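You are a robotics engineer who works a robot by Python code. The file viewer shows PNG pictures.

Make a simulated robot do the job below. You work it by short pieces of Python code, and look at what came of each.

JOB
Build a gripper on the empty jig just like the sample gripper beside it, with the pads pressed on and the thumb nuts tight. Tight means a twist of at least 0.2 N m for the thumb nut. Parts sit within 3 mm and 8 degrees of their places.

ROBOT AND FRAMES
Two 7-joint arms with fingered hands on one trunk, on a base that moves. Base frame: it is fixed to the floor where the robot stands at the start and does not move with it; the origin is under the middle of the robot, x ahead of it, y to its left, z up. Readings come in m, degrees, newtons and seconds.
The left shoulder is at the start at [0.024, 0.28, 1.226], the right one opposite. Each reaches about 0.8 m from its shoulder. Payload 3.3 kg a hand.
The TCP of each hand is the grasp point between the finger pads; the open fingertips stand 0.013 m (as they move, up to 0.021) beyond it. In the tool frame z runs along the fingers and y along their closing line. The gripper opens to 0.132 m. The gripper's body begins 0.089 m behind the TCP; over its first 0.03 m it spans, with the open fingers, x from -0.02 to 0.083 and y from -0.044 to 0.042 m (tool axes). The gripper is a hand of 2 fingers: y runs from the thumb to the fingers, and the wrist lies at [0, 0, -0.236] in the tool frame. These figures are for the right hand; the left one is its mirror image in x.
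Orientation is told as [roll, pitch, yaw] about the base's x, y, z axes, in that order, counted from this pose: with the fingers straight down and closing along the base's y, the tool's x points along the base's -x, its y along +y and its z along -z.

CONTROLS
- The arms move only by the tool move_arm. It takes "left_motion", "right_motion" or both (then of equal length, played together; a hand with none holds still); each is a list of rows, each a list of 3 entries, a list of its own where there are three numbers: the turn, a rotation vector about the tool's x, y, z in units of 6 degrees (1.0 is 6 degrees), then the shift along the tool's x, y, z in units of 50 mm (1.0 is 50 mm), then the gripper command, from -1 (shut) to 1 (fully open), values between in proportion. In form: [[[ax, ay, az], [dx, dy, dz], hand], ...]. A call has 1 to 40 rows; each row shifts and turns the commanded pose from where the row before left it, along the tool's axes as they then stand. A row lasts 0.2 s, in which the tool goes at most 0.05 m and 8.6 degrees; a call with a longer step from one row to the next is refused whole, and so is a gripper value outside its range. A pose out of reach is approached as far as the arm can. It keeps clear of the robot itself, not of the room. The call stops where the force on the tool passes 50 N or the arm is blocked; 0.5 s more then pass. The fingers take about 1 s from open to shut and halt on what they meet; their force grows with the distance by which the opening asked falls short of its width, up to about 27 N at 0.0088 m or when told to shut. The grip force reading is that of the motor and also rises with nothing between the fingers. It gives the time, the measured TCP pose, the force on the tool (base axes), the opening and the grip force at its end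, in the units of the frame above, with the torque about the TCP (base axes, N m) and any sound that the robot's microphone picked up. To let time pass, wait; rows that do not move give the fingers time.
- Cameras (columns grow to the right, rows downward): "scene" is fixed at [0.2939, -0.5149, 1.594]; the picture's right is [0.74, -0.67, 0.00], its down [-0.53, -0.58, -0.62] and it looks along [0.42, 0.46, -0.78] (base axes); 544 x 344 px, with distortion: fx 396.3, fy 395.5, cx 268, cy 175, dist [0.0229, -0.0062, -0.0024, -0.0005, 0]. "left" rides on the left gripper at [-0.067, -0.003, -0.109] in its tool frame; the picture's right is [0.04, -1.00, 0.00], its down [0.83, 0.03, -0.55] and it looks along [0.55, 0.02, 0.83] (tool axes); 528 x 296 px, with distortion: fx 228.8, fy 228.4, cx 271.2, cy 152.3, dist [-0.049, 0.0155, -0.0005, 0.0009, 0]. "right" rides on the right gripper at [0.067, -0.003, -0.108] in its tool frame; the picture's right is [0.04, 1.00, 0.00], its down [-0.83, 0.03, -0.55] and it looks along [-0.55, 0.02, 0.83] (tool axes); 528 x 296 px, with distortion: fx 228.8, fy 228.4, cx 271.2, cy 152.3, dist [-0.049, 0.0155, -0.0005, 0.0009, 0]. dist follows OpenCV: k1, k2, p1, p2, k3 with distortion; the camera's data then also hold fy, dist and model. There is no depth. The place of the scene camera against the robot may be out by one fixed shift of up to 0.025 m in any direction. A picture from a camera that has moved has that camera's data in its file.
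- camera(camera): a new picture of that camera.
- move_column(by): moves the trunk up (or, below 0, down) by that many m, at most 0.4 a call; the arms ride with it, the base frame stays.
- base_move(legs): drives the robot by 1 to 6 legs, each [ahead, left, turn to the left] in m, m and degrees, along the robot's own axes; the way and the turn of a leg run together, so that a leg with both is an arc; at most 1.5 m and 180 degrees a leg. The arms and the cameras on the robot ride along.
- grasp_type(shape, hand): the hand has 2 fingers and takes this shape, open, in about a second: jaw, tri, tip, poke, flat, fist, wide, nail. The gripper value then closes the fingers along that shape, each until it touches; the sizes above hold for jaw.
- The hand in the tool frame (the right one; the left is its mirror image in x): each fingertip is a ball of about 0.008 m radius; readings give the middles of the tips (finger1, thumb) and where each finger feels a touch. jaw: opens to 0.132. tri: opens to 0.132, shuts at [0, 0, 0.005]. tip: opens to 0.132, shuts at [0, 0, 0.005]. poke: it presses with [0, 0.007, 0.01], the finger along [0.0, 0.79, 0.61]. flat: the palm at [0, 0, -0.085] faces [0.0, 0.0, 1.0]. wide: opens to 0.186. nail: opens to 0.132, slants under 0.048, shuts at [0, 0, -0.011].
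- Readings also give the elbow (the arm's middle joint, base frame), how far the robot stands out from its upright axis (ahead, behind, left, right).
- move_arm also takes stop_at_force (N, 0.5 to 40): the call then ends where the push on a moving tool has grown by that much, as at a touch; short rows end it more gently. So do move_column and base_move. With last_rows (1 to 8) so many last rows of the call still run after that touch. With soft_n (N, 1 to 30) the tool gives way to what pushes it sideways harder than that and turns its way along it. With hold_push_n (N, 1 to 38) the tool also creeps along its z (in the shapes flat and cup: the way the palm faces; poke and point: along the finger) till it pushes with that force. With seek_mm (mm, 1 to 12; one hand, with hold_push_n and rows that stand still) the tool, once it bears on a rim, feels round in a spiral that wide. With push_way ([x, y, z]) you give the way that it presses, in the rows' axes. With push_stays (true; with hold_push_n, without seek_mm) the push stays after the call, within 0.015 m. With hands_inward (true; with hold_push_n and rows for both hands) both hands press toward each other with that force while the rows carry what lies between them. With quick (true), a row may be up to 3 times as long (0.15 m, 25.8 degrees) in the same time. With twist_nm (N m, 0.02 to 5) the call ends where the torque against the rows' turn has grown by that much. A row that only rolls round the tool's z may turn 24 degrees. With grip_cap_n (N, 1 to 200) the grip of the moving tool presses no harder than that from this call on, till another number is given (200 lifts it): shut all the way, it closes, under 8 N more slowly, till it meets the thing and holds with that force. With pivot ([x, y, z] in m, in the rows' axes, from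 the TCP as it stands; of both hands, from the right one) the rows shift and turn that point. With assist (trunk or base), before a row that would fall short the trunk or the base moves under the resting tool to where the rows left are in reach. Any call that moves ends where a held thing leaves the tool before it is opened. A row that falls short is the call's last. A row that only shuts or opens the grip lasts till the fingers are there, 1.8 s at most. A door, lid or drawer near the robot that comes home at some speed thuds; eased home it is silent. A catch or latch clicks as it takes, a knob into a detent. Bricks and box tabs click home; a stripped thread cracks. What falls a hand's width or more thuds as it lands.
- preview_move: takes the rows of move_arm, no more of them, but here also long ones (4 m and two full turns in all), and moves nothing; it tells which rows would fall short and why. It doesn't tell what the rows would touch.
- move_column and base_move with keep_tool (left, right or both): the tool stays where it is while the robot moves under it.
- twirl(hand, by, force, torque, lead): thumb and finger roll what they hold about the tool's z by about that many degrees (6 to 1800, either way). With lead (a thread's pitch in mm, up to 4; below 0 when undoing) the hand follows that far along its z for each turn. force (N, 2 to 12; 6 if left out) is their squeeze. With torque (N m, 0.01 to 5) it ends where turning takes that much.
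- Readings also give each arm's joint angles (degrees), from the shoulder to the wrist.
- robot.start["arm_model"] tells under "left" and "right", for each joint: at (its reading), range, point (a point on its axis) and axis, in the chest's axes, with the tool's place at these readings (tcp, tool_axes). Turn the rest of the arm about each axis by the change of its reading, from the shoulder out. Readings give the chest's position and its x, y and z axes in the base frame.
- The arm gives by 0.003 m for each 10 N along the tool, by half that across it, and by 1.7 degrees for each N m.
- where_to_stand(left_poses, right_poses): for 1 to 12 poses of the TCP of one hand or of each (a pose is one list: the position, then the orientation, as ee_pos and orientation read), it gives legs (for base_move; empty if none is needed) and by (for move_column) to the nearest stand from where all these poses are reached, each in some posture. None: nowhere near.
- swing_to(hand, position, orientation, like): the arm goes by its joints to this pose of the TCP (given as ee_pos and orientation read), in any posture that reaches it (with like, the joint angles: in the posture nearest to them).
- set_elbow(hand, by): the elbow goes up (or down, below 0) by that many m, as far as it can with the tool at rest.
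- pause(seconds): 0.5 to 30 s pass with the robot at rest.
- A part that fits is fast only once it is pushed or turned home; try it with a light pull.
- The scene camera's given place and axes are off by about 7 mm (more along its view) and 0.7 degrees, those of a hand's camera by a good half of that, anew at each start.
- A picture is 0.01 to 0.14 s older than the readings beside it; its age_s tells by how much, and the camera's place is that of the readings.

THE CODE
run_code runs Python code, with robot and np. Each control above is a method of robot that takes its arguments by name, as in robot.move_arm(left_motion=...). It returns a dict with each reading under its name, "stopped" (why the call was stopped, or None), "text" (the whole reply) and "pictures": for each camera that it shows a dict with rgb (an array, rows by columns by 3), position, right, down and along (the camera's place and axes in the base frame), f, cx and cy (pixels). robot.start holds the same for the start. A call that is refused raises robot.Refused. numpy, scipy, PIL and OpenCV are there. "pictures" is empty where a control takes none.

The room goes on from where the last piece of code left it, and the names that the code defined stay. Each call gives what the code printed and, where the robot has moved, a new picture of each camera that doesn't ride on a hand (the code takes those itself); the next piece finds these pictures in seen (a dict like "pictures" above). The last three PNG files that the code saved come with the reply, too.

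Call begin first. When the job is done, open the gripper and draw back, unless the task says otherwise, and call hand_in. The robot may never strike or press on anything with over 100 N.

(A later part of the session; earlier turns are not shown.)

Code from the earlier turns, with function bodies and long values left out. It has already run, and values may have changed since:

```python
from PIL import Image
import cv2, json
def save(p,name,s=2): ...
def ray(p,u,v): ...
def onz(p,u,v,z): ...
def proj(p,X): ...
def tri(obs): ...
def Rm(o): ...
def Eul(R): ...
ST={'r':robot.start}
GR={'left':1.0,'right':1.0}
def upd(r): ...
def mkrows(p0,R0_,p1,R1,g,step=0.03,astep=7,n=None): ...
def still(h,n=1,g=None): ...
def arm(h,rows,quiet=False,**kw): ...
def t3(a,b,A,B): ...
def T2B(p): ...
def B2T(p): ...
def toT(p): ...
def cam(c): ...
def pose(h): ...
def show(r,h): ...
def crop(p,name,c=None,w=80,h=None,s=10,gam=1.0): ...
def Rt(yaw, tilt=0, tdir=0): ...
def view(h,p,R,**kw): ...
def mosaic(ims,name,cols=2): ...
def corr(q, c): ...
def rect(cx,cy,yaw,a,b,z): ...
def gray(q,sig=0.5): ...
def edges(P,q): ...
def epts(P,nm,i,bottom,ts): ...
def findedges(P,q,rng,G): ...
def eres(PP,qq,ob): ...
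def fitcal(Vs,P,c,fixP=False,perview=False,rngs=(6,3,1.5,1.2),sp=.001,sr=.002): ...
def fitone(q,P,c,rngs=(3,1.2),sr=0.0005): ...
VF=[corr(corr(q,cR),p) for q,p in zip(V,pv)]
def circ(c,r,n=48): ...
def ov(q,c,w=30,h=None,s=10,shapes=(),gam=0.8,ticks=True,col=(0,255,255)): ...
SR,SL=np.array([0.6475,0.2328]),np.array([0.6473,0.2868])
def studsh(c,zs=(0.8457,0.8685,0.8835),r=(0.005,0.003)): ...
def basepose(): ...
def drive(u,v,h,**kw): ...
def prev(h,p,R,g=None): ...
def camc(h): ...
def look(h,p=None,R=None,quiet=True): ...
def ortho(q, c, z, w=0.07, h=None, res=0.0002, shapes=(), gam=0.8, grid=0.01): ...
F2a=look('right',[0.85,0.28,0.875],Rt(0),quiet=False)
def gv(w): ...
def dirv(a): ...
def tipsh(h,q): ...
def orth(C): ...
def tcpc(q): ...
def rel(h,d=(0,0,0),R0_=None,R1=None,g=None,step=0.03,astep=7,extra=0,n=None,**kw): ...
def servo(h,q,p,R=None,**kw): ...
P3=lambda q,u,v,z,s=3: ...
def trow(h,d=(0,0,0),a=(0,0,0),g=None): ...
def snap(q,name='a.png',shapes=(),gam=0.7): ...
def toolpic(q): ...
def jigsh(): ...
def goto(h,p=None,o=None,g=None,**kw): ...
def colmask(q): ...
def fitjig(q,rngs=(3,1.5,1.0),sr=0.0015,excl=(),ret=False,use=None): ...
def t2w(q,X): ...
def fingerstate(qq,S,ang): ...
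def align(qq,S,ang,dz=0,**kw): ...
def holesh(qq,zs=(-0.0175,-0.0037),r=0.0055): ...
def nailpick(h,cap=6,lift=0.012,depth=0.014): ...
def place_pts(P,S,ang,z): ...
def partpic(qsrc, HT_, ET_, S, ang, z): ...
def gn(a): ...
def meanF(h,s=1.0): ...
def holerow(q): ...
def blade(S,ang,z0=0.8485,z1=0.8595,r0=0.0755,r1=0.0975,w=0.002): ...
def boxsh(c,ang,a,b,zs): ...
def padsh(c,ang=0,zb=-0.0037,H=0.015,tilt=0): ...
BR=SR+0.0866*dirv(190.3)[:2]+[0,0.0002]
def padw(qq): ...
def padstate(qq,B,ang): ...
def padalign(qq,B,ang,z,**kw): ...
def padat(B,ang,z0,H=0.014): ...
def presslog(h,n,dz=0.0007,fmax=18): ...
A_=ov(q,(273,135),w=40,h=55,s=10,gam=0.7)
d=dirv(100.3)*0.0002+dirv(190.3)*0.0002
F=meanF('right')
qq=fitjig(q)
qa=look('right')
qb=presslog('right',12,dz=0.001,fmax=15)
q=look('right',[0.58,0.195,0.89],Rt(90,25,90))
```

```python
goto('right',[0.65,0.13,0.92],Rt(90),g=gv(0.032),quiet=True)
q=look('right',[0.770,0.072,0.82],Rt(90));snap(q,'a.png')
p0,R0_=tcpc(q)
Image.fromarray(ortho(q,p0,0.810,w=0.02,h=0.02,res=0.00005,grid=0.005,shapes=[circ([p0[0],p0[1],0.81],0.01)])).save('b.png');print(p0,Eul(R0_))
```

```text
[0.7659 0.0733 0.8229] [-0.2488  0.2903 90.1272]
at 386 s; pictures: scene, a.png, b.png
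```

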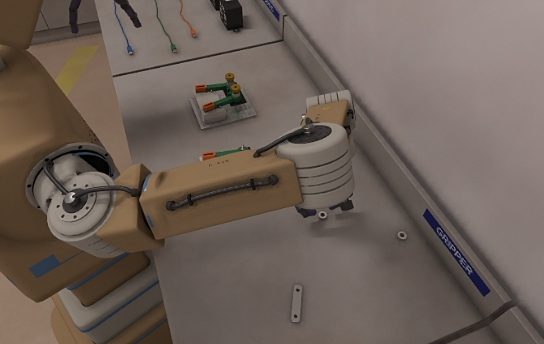

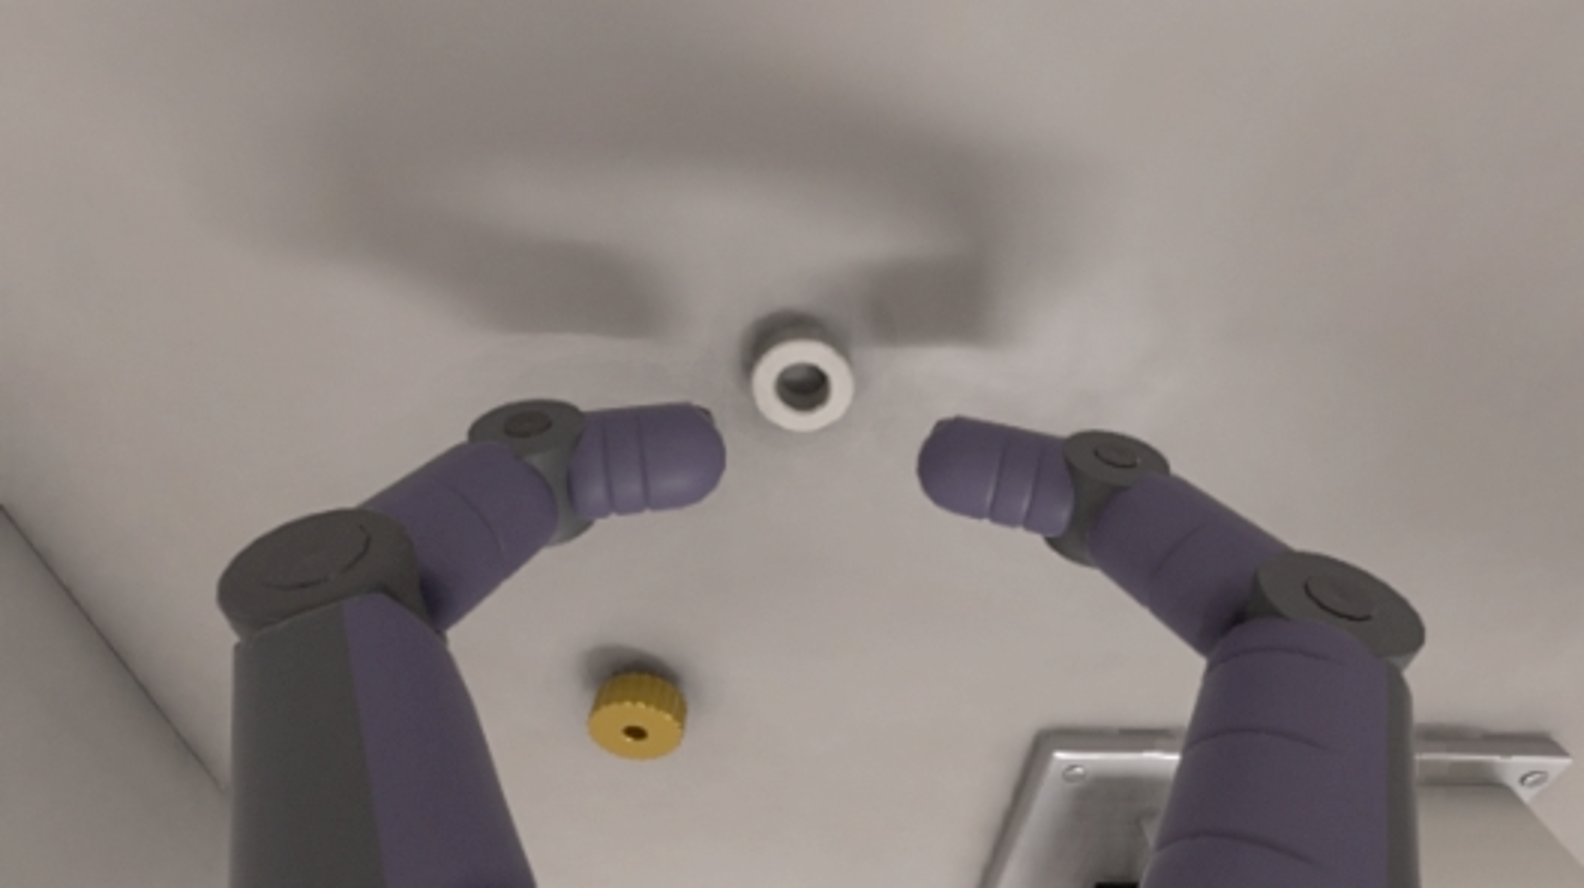

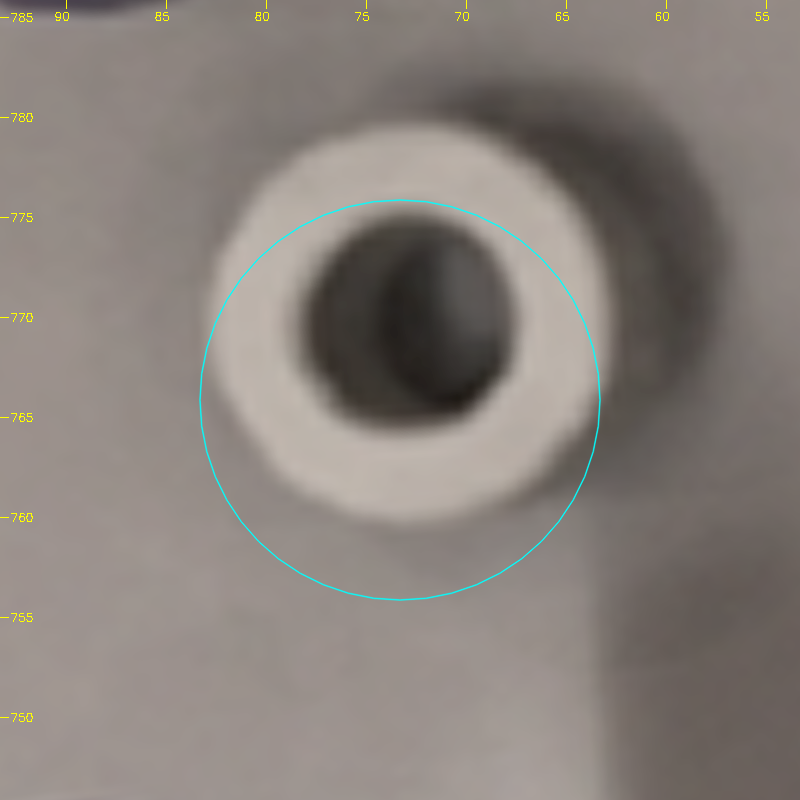

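```python
servo('right',q,[0.7698,0.0727,0.803],Rt(90),step=0.004,quiet=True)
q=look('right')
def ringfit(q,z,c0=None,r=0.01):
    # centre of the bright ring top in the plane z
    p0=tcpc(q)[0] if c0 is None else np.array(c0)
    res=0.0001;a=ortho(q,p0,z,w=0.018,h=0.018,res=res,grid=None,gam=1).astype(float).mean(2)
    yy,xx=np.mgrid[-110:111,-110:111];rr=np.hypot(xx,yy)*res
    K=np.where((rr>0.0058)&(rr<0.0096),1.,0)/((rr>0.0058)&(rr<0.0096)).sum()-0.5*np.where(rr<0.005,1.,0)/(rr<0.005).sum()-0.5*np.where((rr>0.0102)&(rr<0.011),1.,0)/((rr>0.0102)&(rr<0.011)).sum()
    m=cv2.matchTemplate(a.astype(np.float32),K.astype(np.float32),cv2.TM_CCORR);i,j=np.unravel_index(m.argmax(),m.shape)
    return np.array([p0[0]+0.018-(i+110+.5)*res,p0[1]+0.018-(j+110+.5)*res,z])
c=ringfit(q,0.810);p0=tcpc(q)[0];print(c,p0)
Image.fromarray(ortho(q,p0,0.810,w=0.02,h=0.02,res=0.00005,grid=0.005,shapes=[circ(c,0.01),[[p0[0],p0[1],0.81]]])).save('b.png')
```

```text
servo d(mm) [  3.9  -0.6 -19.9]
[0.7703 0.0732 0.81  ] [0.7702 0.0728 0.8006]
at 388 s; pictures: scene, b.png
```

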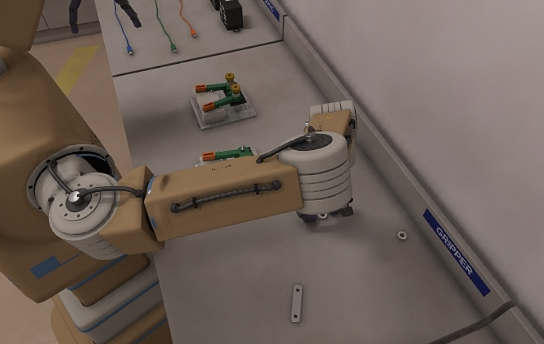

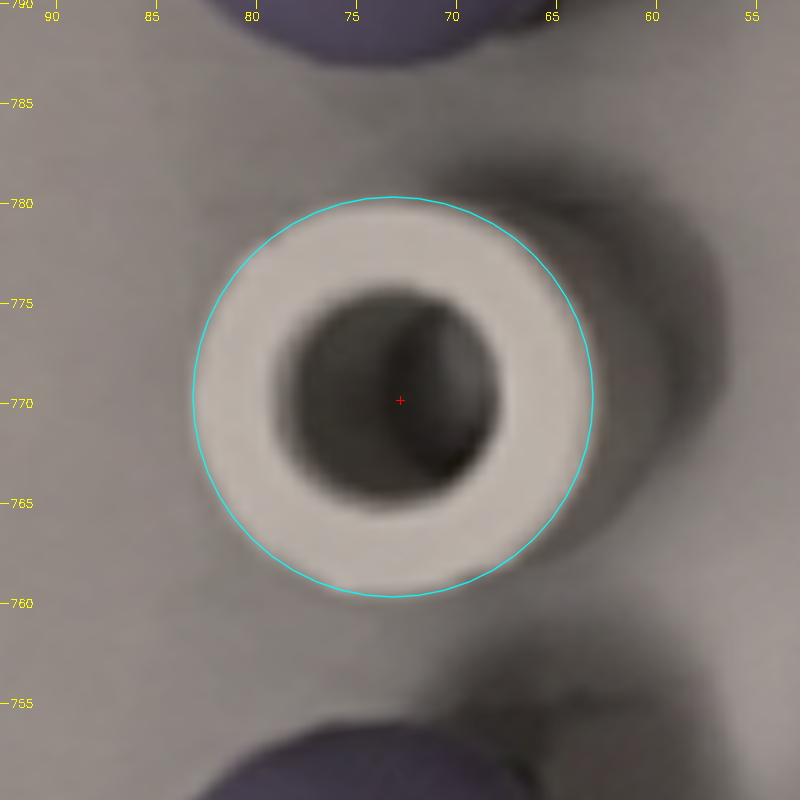

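```python
q1,qg,q2=nailpick('right',cap=5,depth=0.008)
upd(robot.pause(seconds=2));q3=camc('right')
mosaic([ov(x,(274,145),w=40,h=40,s=5,gam=0.7) for x in(q1,qg,q2,q3)],'m.png',4)
```

```text
t=389.4 right P [0.772  0.0713 0.7973] O [ 0.4  0.  89.6] F [-0.2 -0.2  1.5] T [ 0.01  0.   -0.02] open 0.0319 gf 0.0 | stop: stopped in row 5 (right hand): the force on the tool changed by as much as was asked; the commanded pose now lies on the row's line, as far along as the tool got {'right_touch': [[-0.001, 0.0198, -0.003], [-0.0001, -0.0251, -0.0033]], "right joints allow a turn about the tool's z of": [200.0, -160.0], 'stopped in row 5 (right hand)': "the force on the tool changed by as much as was asked; the commanded pose now lies on the row's line, as far along as the tool got"}
touch z [0.7698 0.0722 0.7993]
t=392.5 right P [0.7729 0.071  0.7965] O [ 0.3  0.  89.6] F [-0.3  1.1  2.6] T [ 0.01 -0.01  0.03] open 0.0162 gf 5.1 | stop: None {'left_mean force': [-0.11, 0.15, -0.03], 'right_mean force': [0.33, -0.12, 2.76], 'right_touch': [[-0.0008, 0.0084, -0.0113], [-0.0008, -0.0124, -0.0097]], "right joints allow a turn about the tool's z of": [200.0, -160.0]}
[[0.0, 0.0141, -0.0117], [-0.0003, -0.0184, -0.0117]]
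t=394.4 right P [0.7723 0.0708 0.8064] O [ 0.4  0.1 89.5] F [-0.2  0.5 -0.6] T [0.02 0.02 0.  ] open 0.0155 gf 5.0 | stop: None {'left_mean force': [0.02, -0.19, -0.05], 'right_mean force': [0.25, -0.14, 0.67], 'right_touch': [[-0.0011, 0.008, -0.0113], [0.0005, -0.0119, -0.01]]}
at 396 s; pictures: scene, m.png
```

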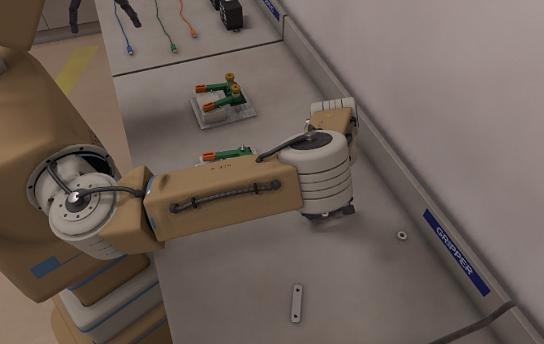

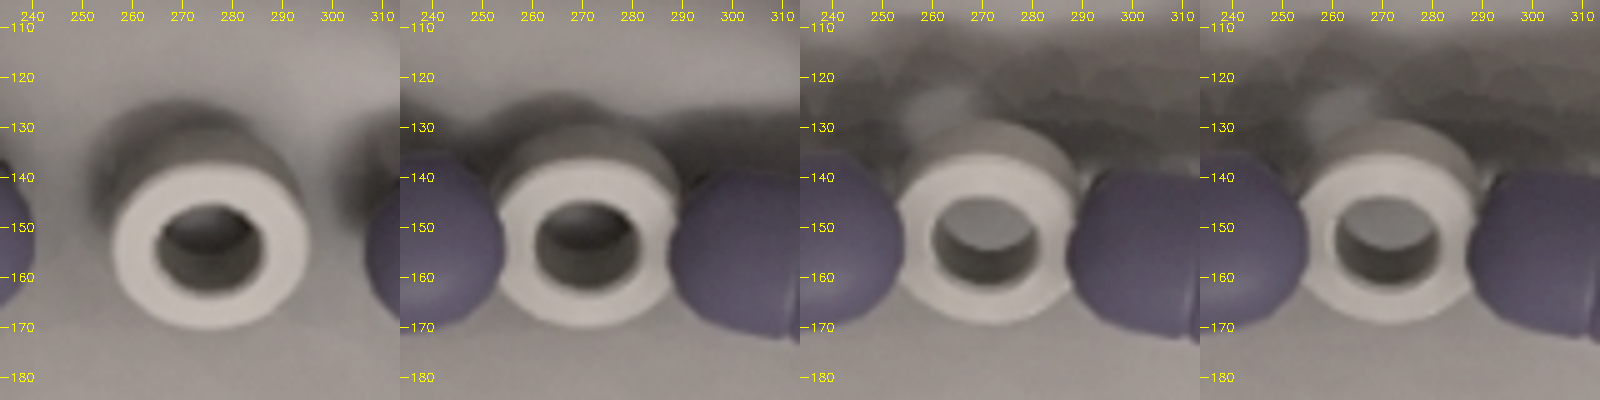

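```python
WT=onz(toolpic(q3),271.0,152.4,-0.011);print(WT)
goto('right',[0.765,0.08,0.825],None,step=0.006,quiet=True)
goto('right',[0.73,0.27,0.835],Rt(90),step=0.01,quiet=True)
goto('right',[0.73,0.28,0.892],Rt(90),step=0.008,quiet=True)
goto('right',[SL[0],SL[1],0.892],Rt(90),step=0.008)
q=look('right');qq=fitjig(q)
def wsh(qq): return [t2w(qq,circ([WT[0],WT[1],z],r)) for z,r in((WT[2],0.01),(WT[2],0.0054),(WT[2]+0.008,0.0054))]
print(t2w(qq,WT)[:2]-SL)
snap(qq,shapes=jigsh()+wsh(qq))
```

```text
[-0.0003 -0.0015 -0.011 ]
t=406.8 right P [0.6481 0.2877 0.8931] O [ 0.  -0.2 90. ] F [-0.7  0.1 -0.6] T [0.05 0.02 0.  ] open 0.0148 gf 5.3 | stop: None {'right_touch': [[-0.0004, 0.0083, -0.0057], [0.0005, -0.0116, -0.005]], "right joints allow a turn about the tool's z of": [160.0, -200.0]}
fit n [ 0 10  2  4  0  5  0 10] res 0.12 shift mm [-0.1  0.4  0. ] rot [-0.01  0.02 -0.  ]
[0.0011 0.0031]
at 407 s; pictures: scene, a.png
```

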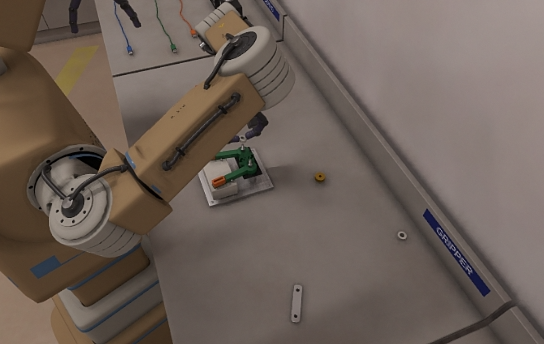

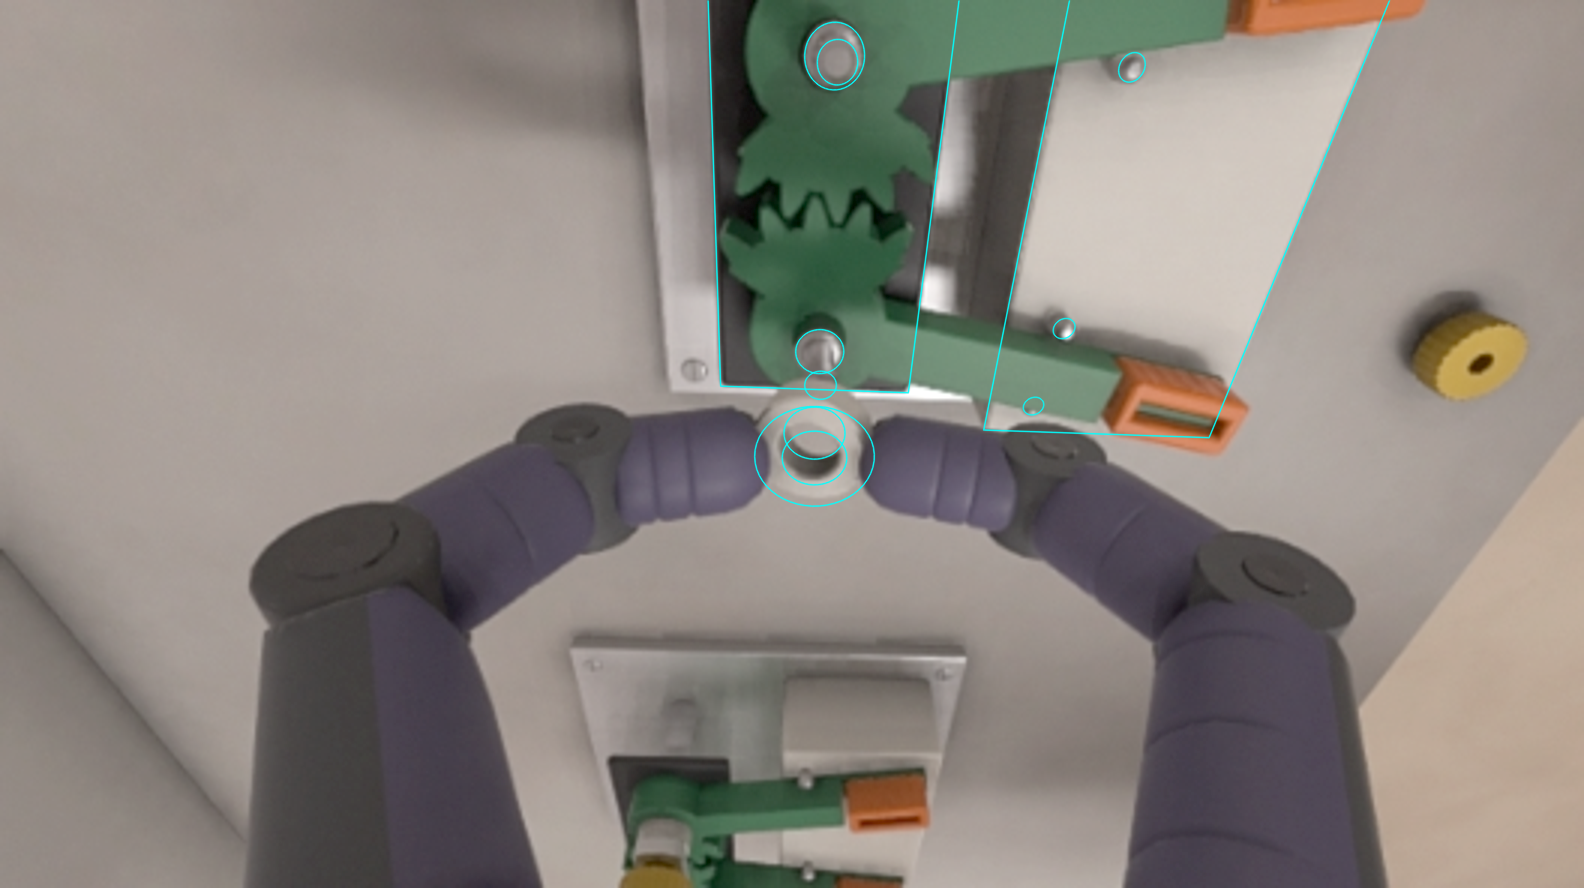

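```python
mosaic([ov(toolpic(q3),(272,148),w=28,h=28,s=14,gam=0.8),ov(qq,(272,148),w=28,h=28,s=14,gam=0.8)],'m.png')
```

```text
at 407 s; pictures: m.png
```

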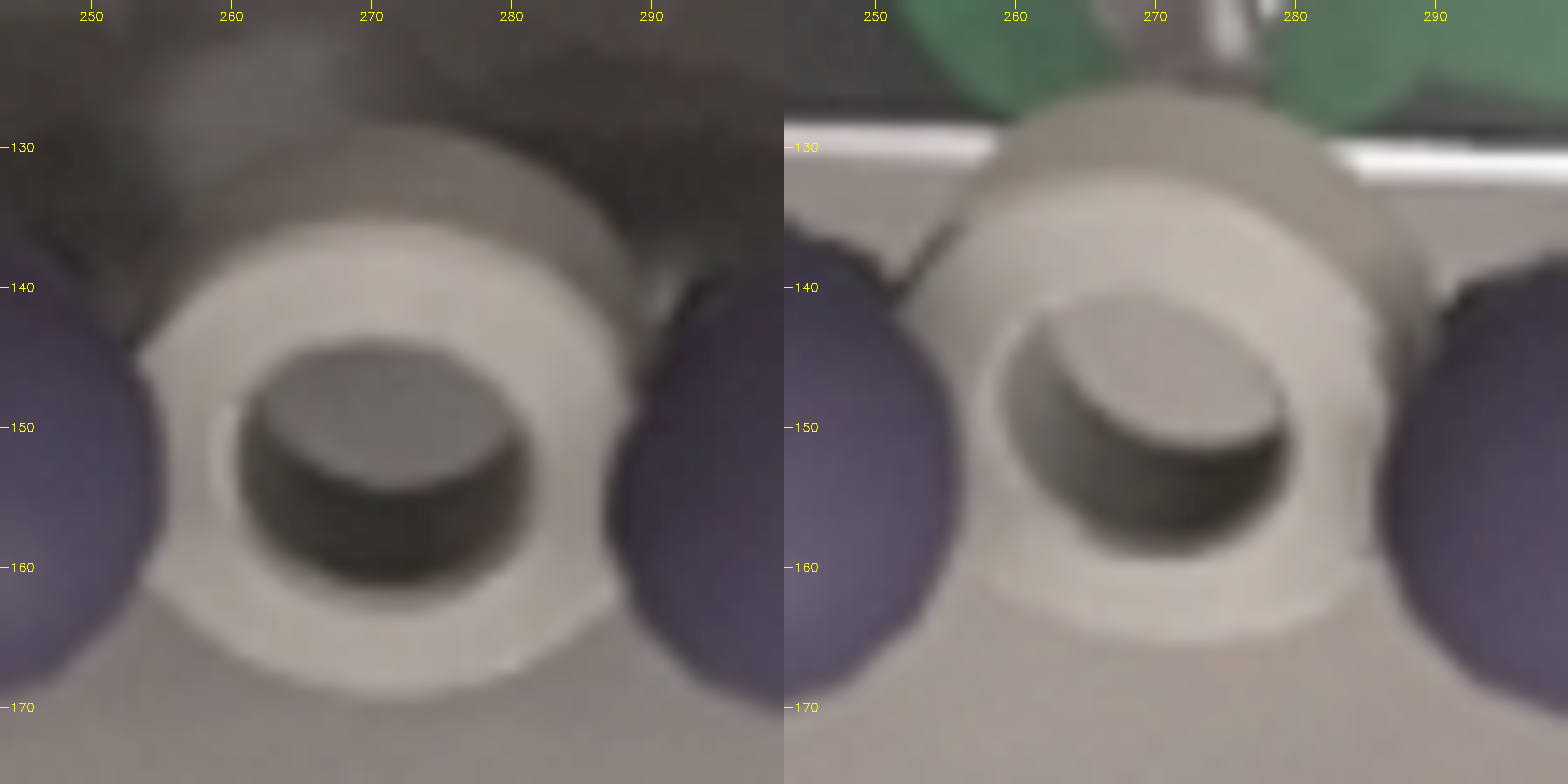

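```python
qt=toolpic(qq);wb=onz(qt,272.7,142.2,-0.0007);wt=onz(qt,269.3,150,-0.0085);print(wb,wt)
wm=(wb*0.6+wt*0.4);e=np.r_[SL,0]-t2w(qq,wm);e[2]=0;print(e)
rel('right',e+[0,0,-0.003],quiet=True,n=2)
r=rel('right',[0,0,-0.018],step=0.004,stop_at_force=2.5)
q=look('right');qq=fitjig(q);print(t2w(qq,wm),tcpc(qq)[0])
mosaic([ov(qq,(272,140),w=40,h=40,s=10,gam=0.8),ov(qq,(272,140),w=40,h=40,s=10,gam=0.8,shapes=studsh(SL))],'m.png')
```

```text
[-0.0005 -0.0006 -0.0007] [-0.0005 -0.0024 -0.0085]
[-0.0008 -0.0033  0.    ]
t=409.4 right P [0.6459 0.2854 0.8713] O [ 0.2  0.  90. ] F [ 1.2 -0.3  0.6] T [0.01 0.01 0.03] open 0.0148 gf 5.1 | stop: None {'right_touch': [[-0.0001, 0.0078, -0.0047], [0.0017, -0.0122, -0.0052]], "right joints allow a turn about the tool's z of": [160.0, -200.0]}
fit n [ 0  7  0  4  0  7  0 10] res 0.11 shift mm [ 0.8  0.  -0.6] rot [-0.01  0.01 -0.01]
[0.6468 0.2891 0.8762] [0.6455 0.2886 0.8724]
at 410 s; pictures: scene, m.png
```

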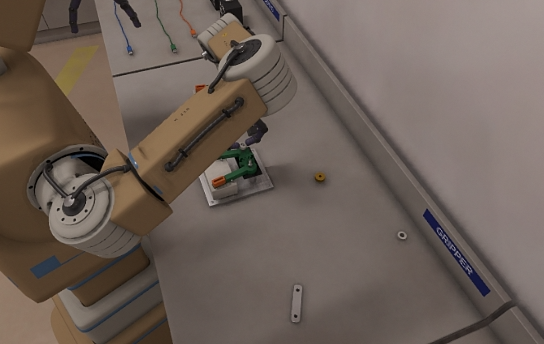

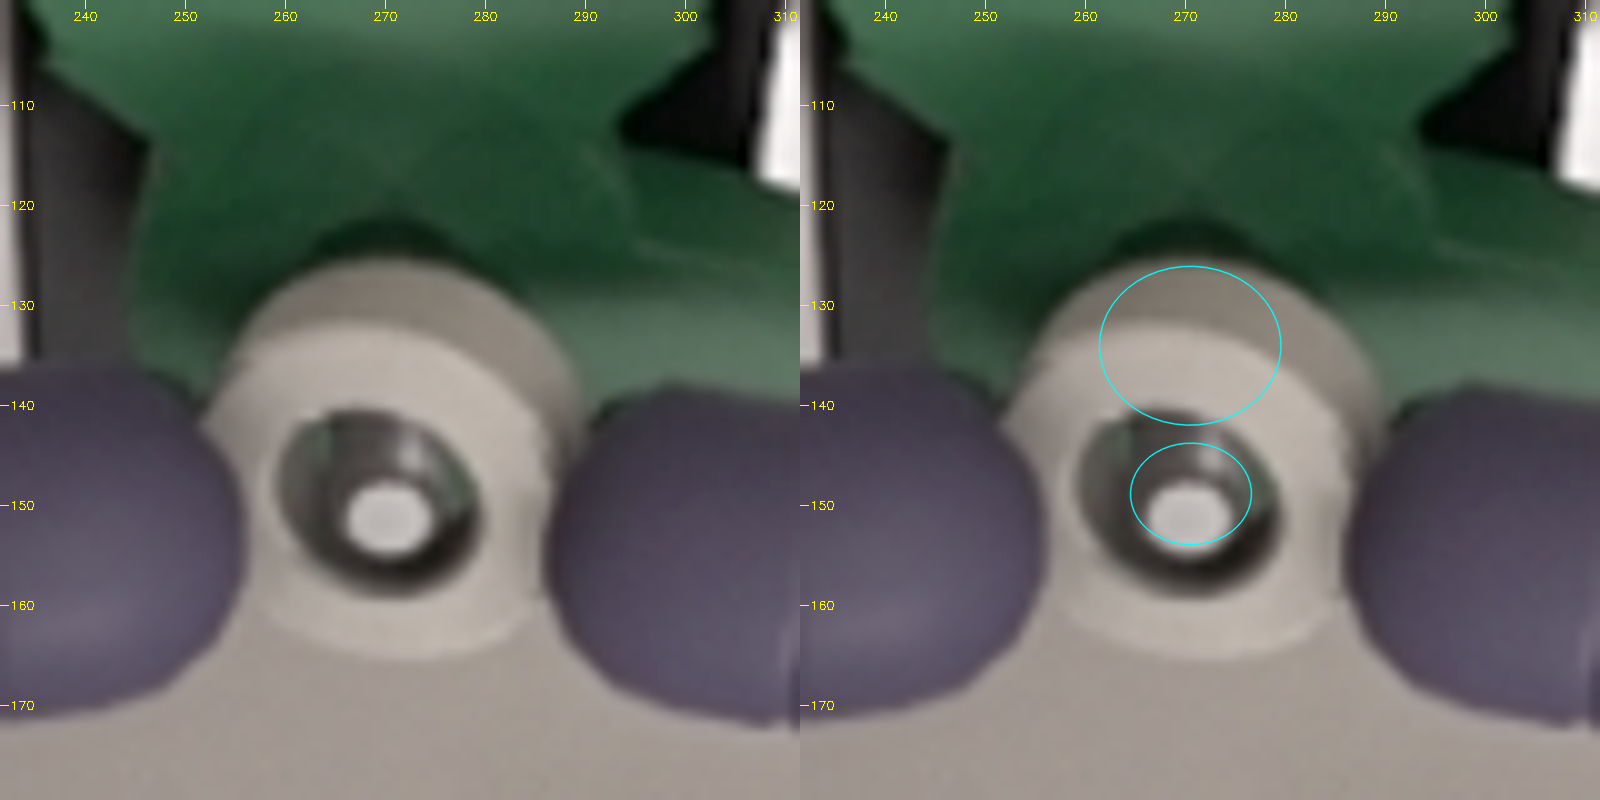

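```python
qt=toolpic(q);s=onz(qt,270.3,151.4,tcpc(q)[0][2]-0.8835);print(s)
d=s-wb;print(d)
arm('right',[trow('right',(d[0],d[1],0.002))])
r=rel('right',[0,0,-0.012],step=0.0008,stop_at_force=2)
F=meanF('right',0.5);q=camc('right');print(F,tcpc(q)[0])
mosaic([ov(q,(272,145),w=40,h=40,s=10,gam=0.8)],'m.png',1)
```

```text
[-0.     -0.0019 -0.0105]
[ 0.0005 -0.0013 -0.0098]
t=410.4 right P [0.6488 0.2846 0.87  ] O [ 0.2 -0.1 90. ] F [ 0.8 -0.3  0.6] T [ 0.02 -0.03 -0.02] open 0.0148 gf 4.8 | stop: None {'right_touch': [[0.0002, 0.0081, -0.0043], [0.0014, -0.0113, -0.0046]], "right joints allow a turn about the tool's z of": [160.0, -200.0]}
t=411.6 right P [0.6484 0.2827 0.8667] O [ 0.1 -0.1 90. ] F [-0.4  1.1 -0.8] T [-0.    0.01  0.01] open 0.0148 gf 4.7 | stop: stopped in row 3 (right hand): the force on the tool changed by as much as was asked; the commanded pose now lies on the row's line, as far along as the tool got {'right_touch': [[-0.0001, 0.0087, -0.0055], [-0.0007, -0.0115, -0.0042]], "right joints allow a turn about the tool's z of": [160.0, -200.0], 'stopped in row 3 (right hand)': "the force on the tool changed by as much as was asked; the commanded pose now lies on the row's line, as far along as the tool got"}
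[-0.9002  0.9048 -0.31  ] [0.6467 0.285  0.8692]
at 412 s; pictures: scene, m.png
```

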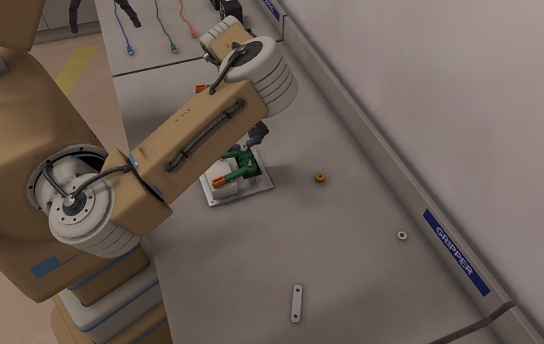

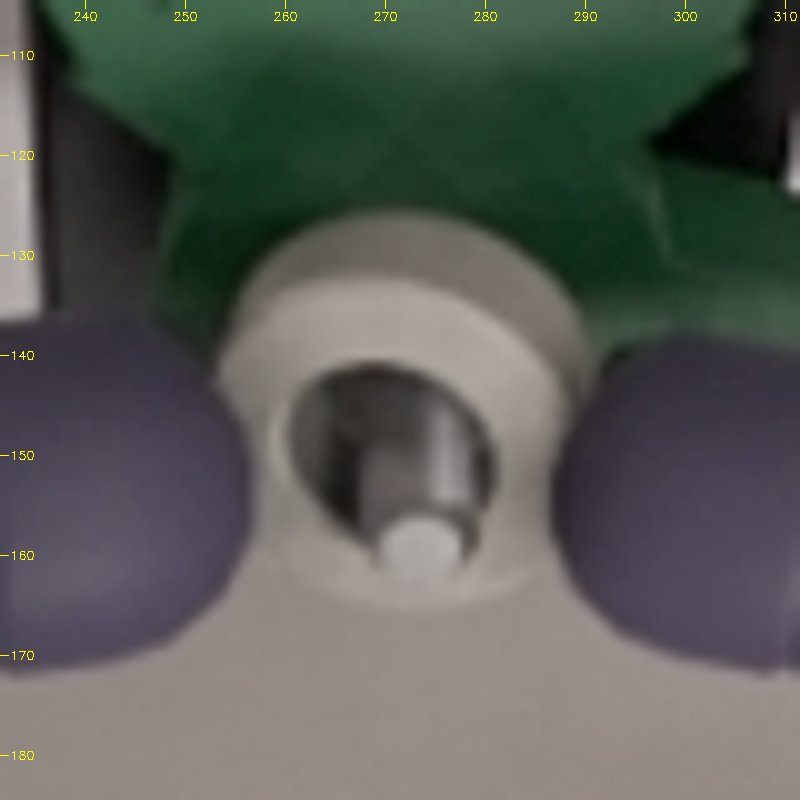

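```python
def feeldown(h,n,dz=0.001,k=0.0004,fz=1.5,s=0.6):
    for i in range(n):
        F=meanF(h,s);print('F',F.round(2),'P',pose(h)[0])
        if F[2]>fz: break
        kk=k if np.hypot(*F[:2])>0.5 else 0
        d=np.clip(F[:2]*kk,-0.0008,0.0008)
        r=rel(h,[d[0],d[1],-dz],quiet=True)
        if r['stopped'] or r.get('heard'): show(r,h);break
feeldown('right',8)
q=look('right');print(tcpc(q)[0])
mosaic([ov(q,(272,145),w=40,h=40,s=10,gam=0.8)],'m.png',1)
```

```text
F [-1.13  1.13 -0.01] P [0.6483 0.2827 0.8667]
F [0.78 0.   0.43] P [0.6488 0.2849 0.8675]
F [0.75 0.16 0.6 ] P [0.6487 0.2849 0.8675]
F [-0.37  0.32  0.1 ] P [0.6474 0.2847 0.8658]
F [-0.69  0.4   0.74] P [0.6493 0.2843 0.8642]
F [0.67 0.55 0.78] P [0.6476 0.2847 0.8624]
F [ 0.37 -0.19 -0.17] P [0.647  0.2851 0.8612]
F [0.23 0.97 2.19] P [0.6471 0.285  0.8607]
[0.6461 0.2867 0.8644]
at 420 s; pictures: scene, m.png
```

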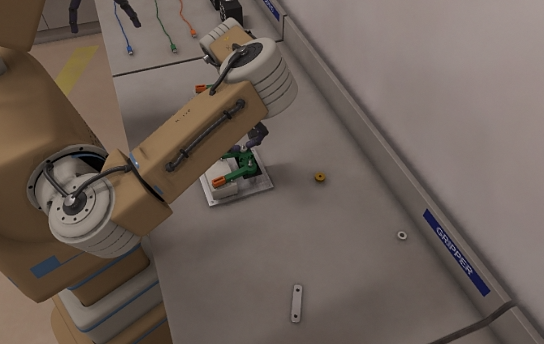

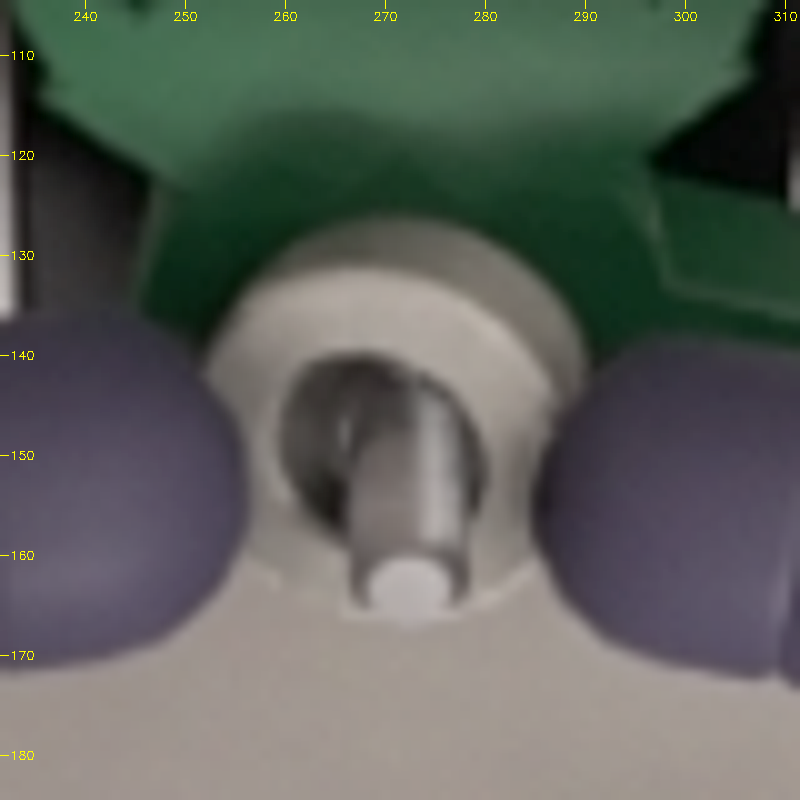

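```python
arm('right',still('right',1,gv(0.021))+still('right',1,gv(0.026))+still('right',2,gv(0.034)))
q=look('right');A_=ov(q,(272,145),w=40,h=40,s=10,gam=0.8)
rel('right',[0,0,0.035],step=0.006,quiet=True)
q=look('right');snap(q,'a.png')
mosaic([A_,ov(q,[*SL,0.866],w=40,h=40,s=10,gam=0.8,shapes=[circ([*SL,0.8677],0.01)])],'m.png',2)
```

```text
t=422.3 right P [0.6488 0.2833 0.8608] O [ 0.2 -0.1 90. ] F [-0.5 -0.2 -0.4] T [-0.03  0.01 -0.02] open 0.0324 gf 0.1 | stop: None {'left_mean force': [0.06, 0.03, 0.09], 'right_mean force': [-0.12, 0.4, 0.58], "right joints allow a turn about the tool's z of": [160.0, -200.0]}
at 425 s; pictures: scene, a.png, m.png
```

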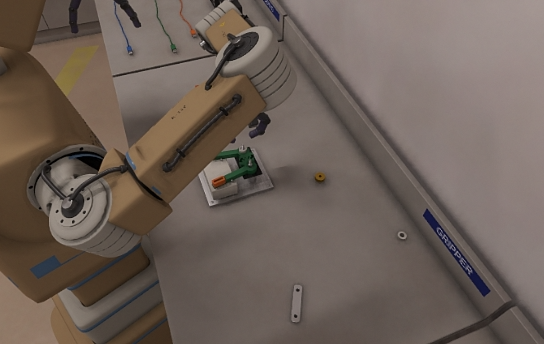

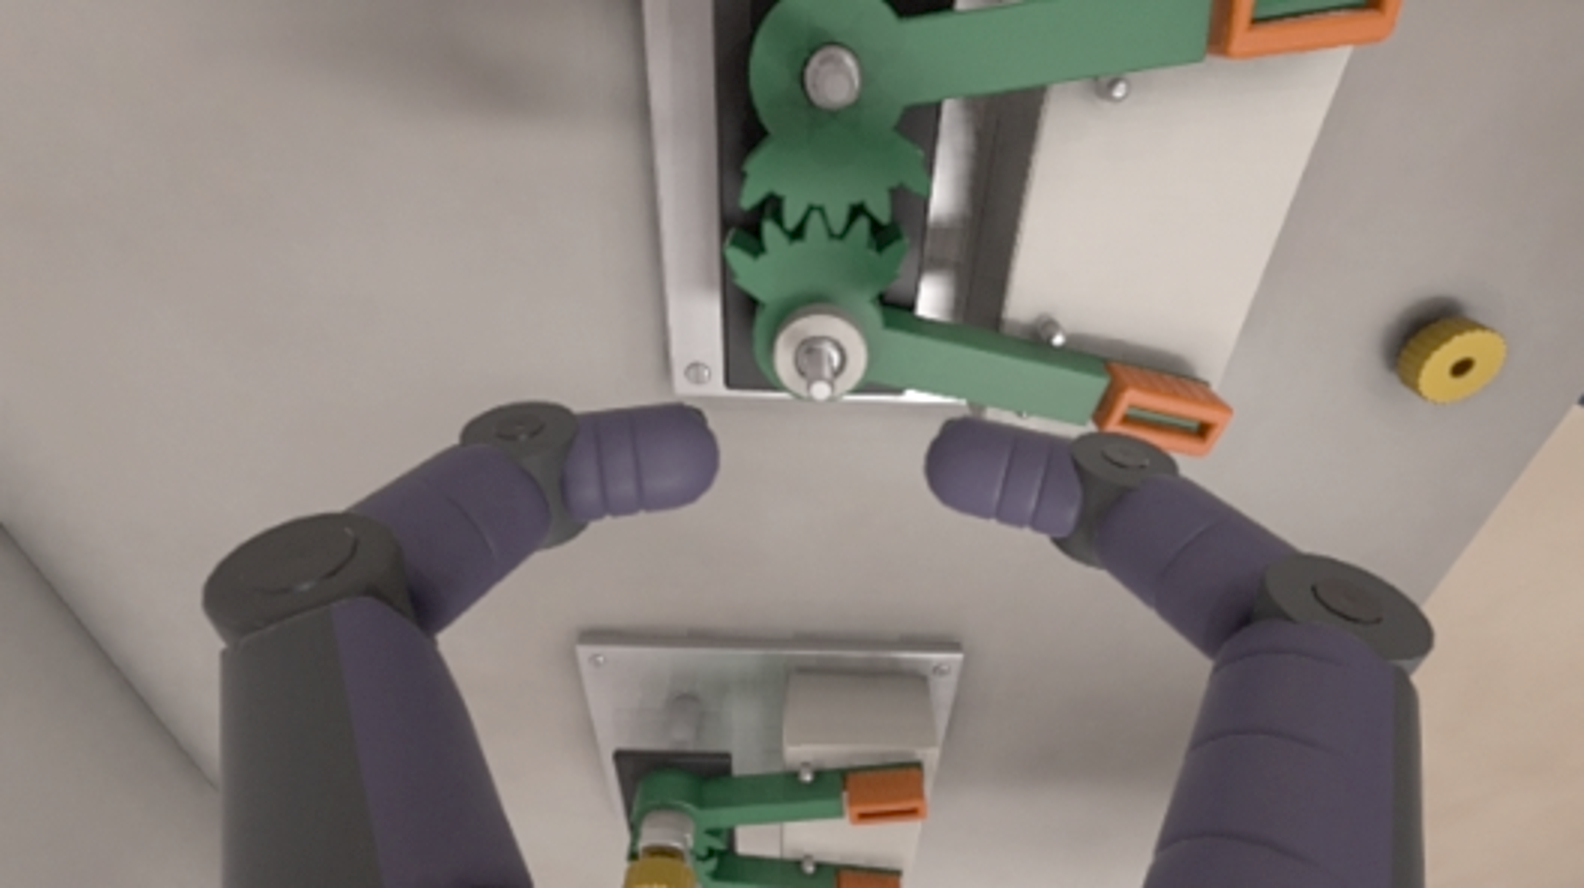

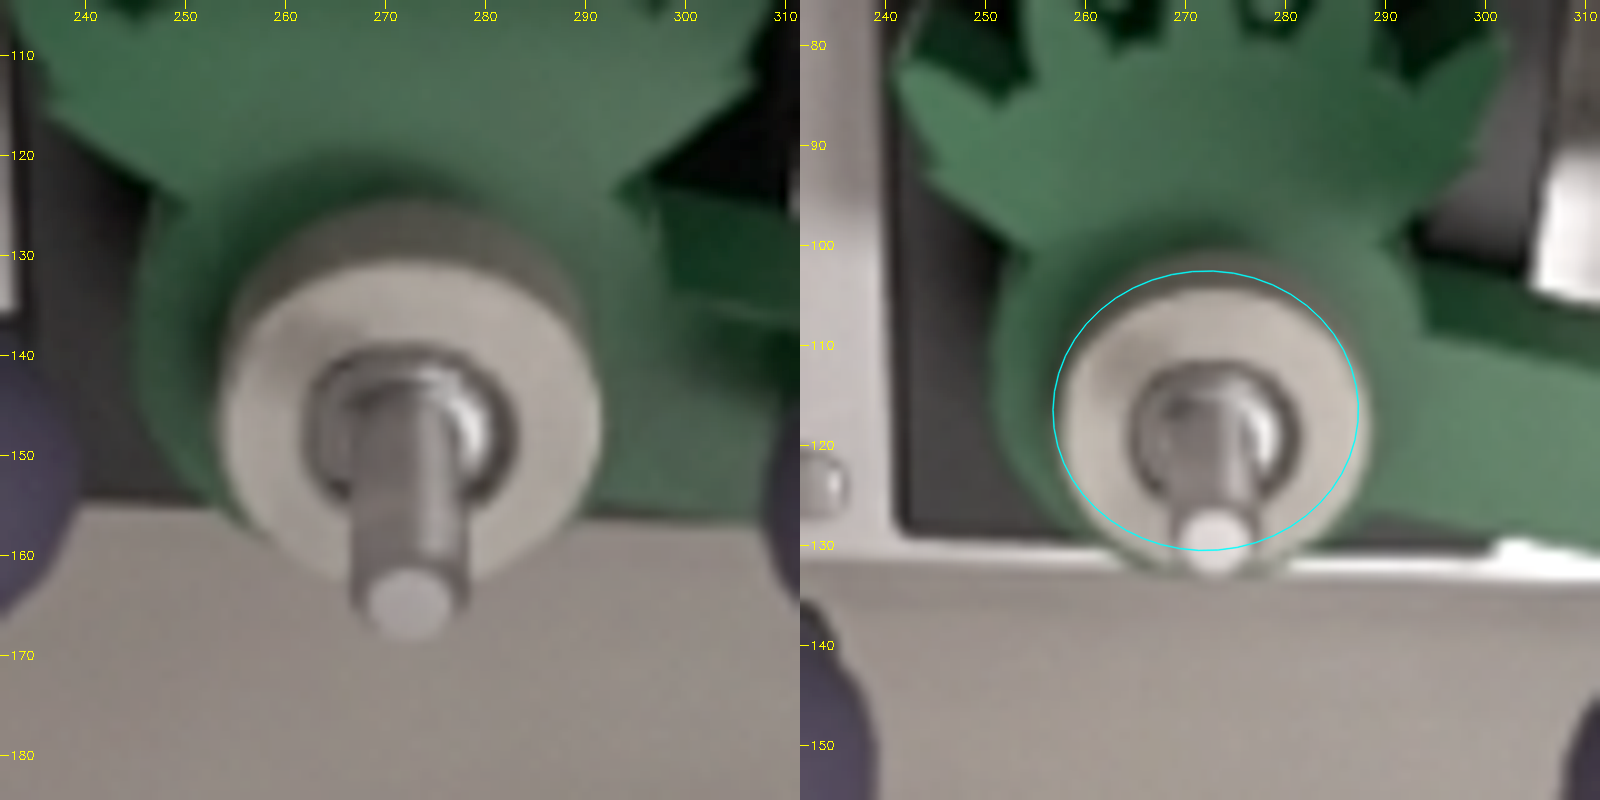

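```python
print('backboard foot',P3(F2a,600,586,0.802),P3(F2a,1100,600,0.802))
goto('right',[0.70,0.10,0.93],Rt(45),quiet=True)
goto('right',[0.72,-0.05,0.93],Rt(0),quiet=True)
drive(0.245,0.20,38)
show(ST['r'],'right')
print(prev('right',[0.905,-0.04,0.80],Rt(0)))
q=look('right',[0.89,-0.04,0.85],Rt(0));snap(q,'a.png');print(ST['r']['right_joint angles'])
```

```text
backboard foot [0.9624 0.2086 0.802 ] [0.9604 0.3953 0.802 ]
base [ 0.243  0.195 37.5  ] None {}
t=431.8 right P [0.7944 0.0594 0.9267] O [ 0.   0.3 17. ] F [-0.6 -0.6  0. ] T [0.   0.   0.02] open 0.0326 gf 0.0 | stop: None {}
every row is in reach
right fingertips at the last pose, as now bent (base frame): [[0.838, -0.343, 0.812], [0.819, -0.389, 0.812]]
[122.0, 62.0, -138.4, 71.4, -73.4, 19.4, 43.9]
at 435 s; pictures: scene, a.png
```

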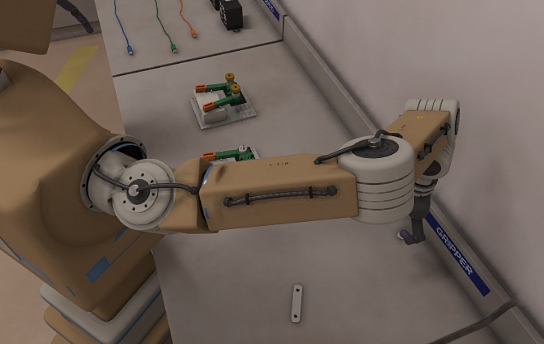

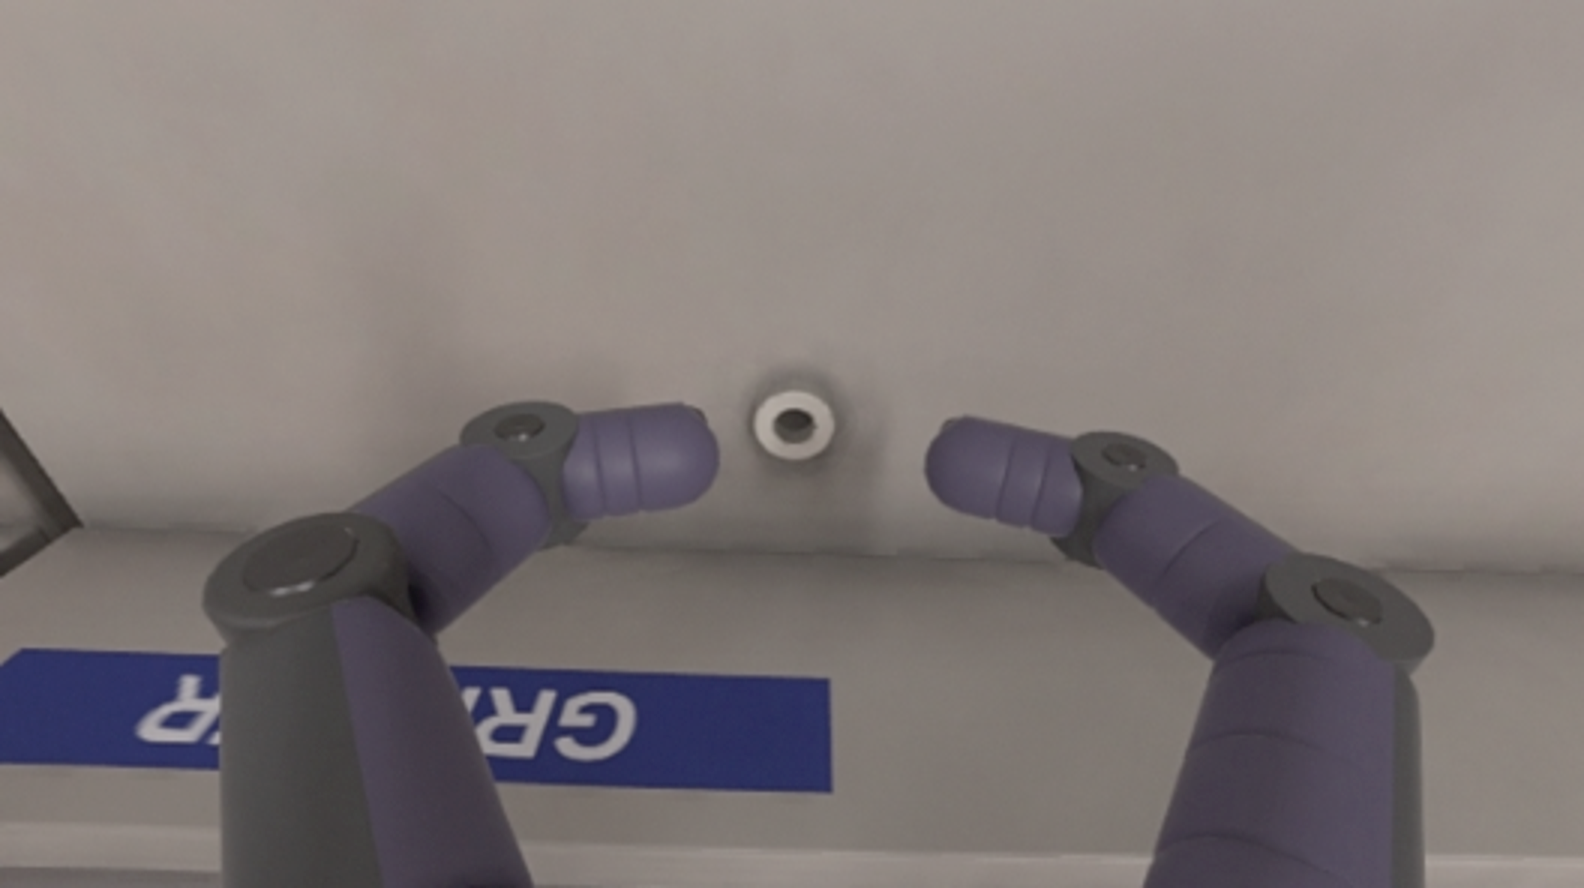

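```python
c=ringfit(q,0.810,P3(q,794,425,0.81));print('w2',c)
def onu(p,u,v,U):
    o,d=ray(p,(u+.5)/3-.5,(v+.5)/3-.5);return o+d*(U-o[0])/d[0]
print('foot',P3(q,800,552,0.802))
t=onu(VF[1],800,826,0.963);print('top front',t,'top back',P3(VF[1],800,843,t[2]))
t=onu(q,800,848,0.963);print('top front',t,'top back',P3(q,800,872,t[2]))
sc=toT(robot.camera(camera='scene')['pictures']['scene'])
p,R=pose('right');w=p+R@[0,0,-0.236];print(w)
Image.fromarray(ov(sc,w,w=70,h=80,s=6,shapes=[[w],circ(w,0.05),circ(w,0.07),[p]])).save('a.png')
```

```text
w2 [ 0.9162 -0.0389  0.81  ]
foot [ 0.9661 -0.0358  0.802 ]
top front [0.963  0.2363 0.8907] top back [0.9922 0.2371 0.8907]
top front [ 0.963  -0.0341  0.8934] top back [ 0.9729 -0.0338  0.8934]
[ 0.8897 -0.0349  1.0872]
at 435 s; pictures: a.png
```

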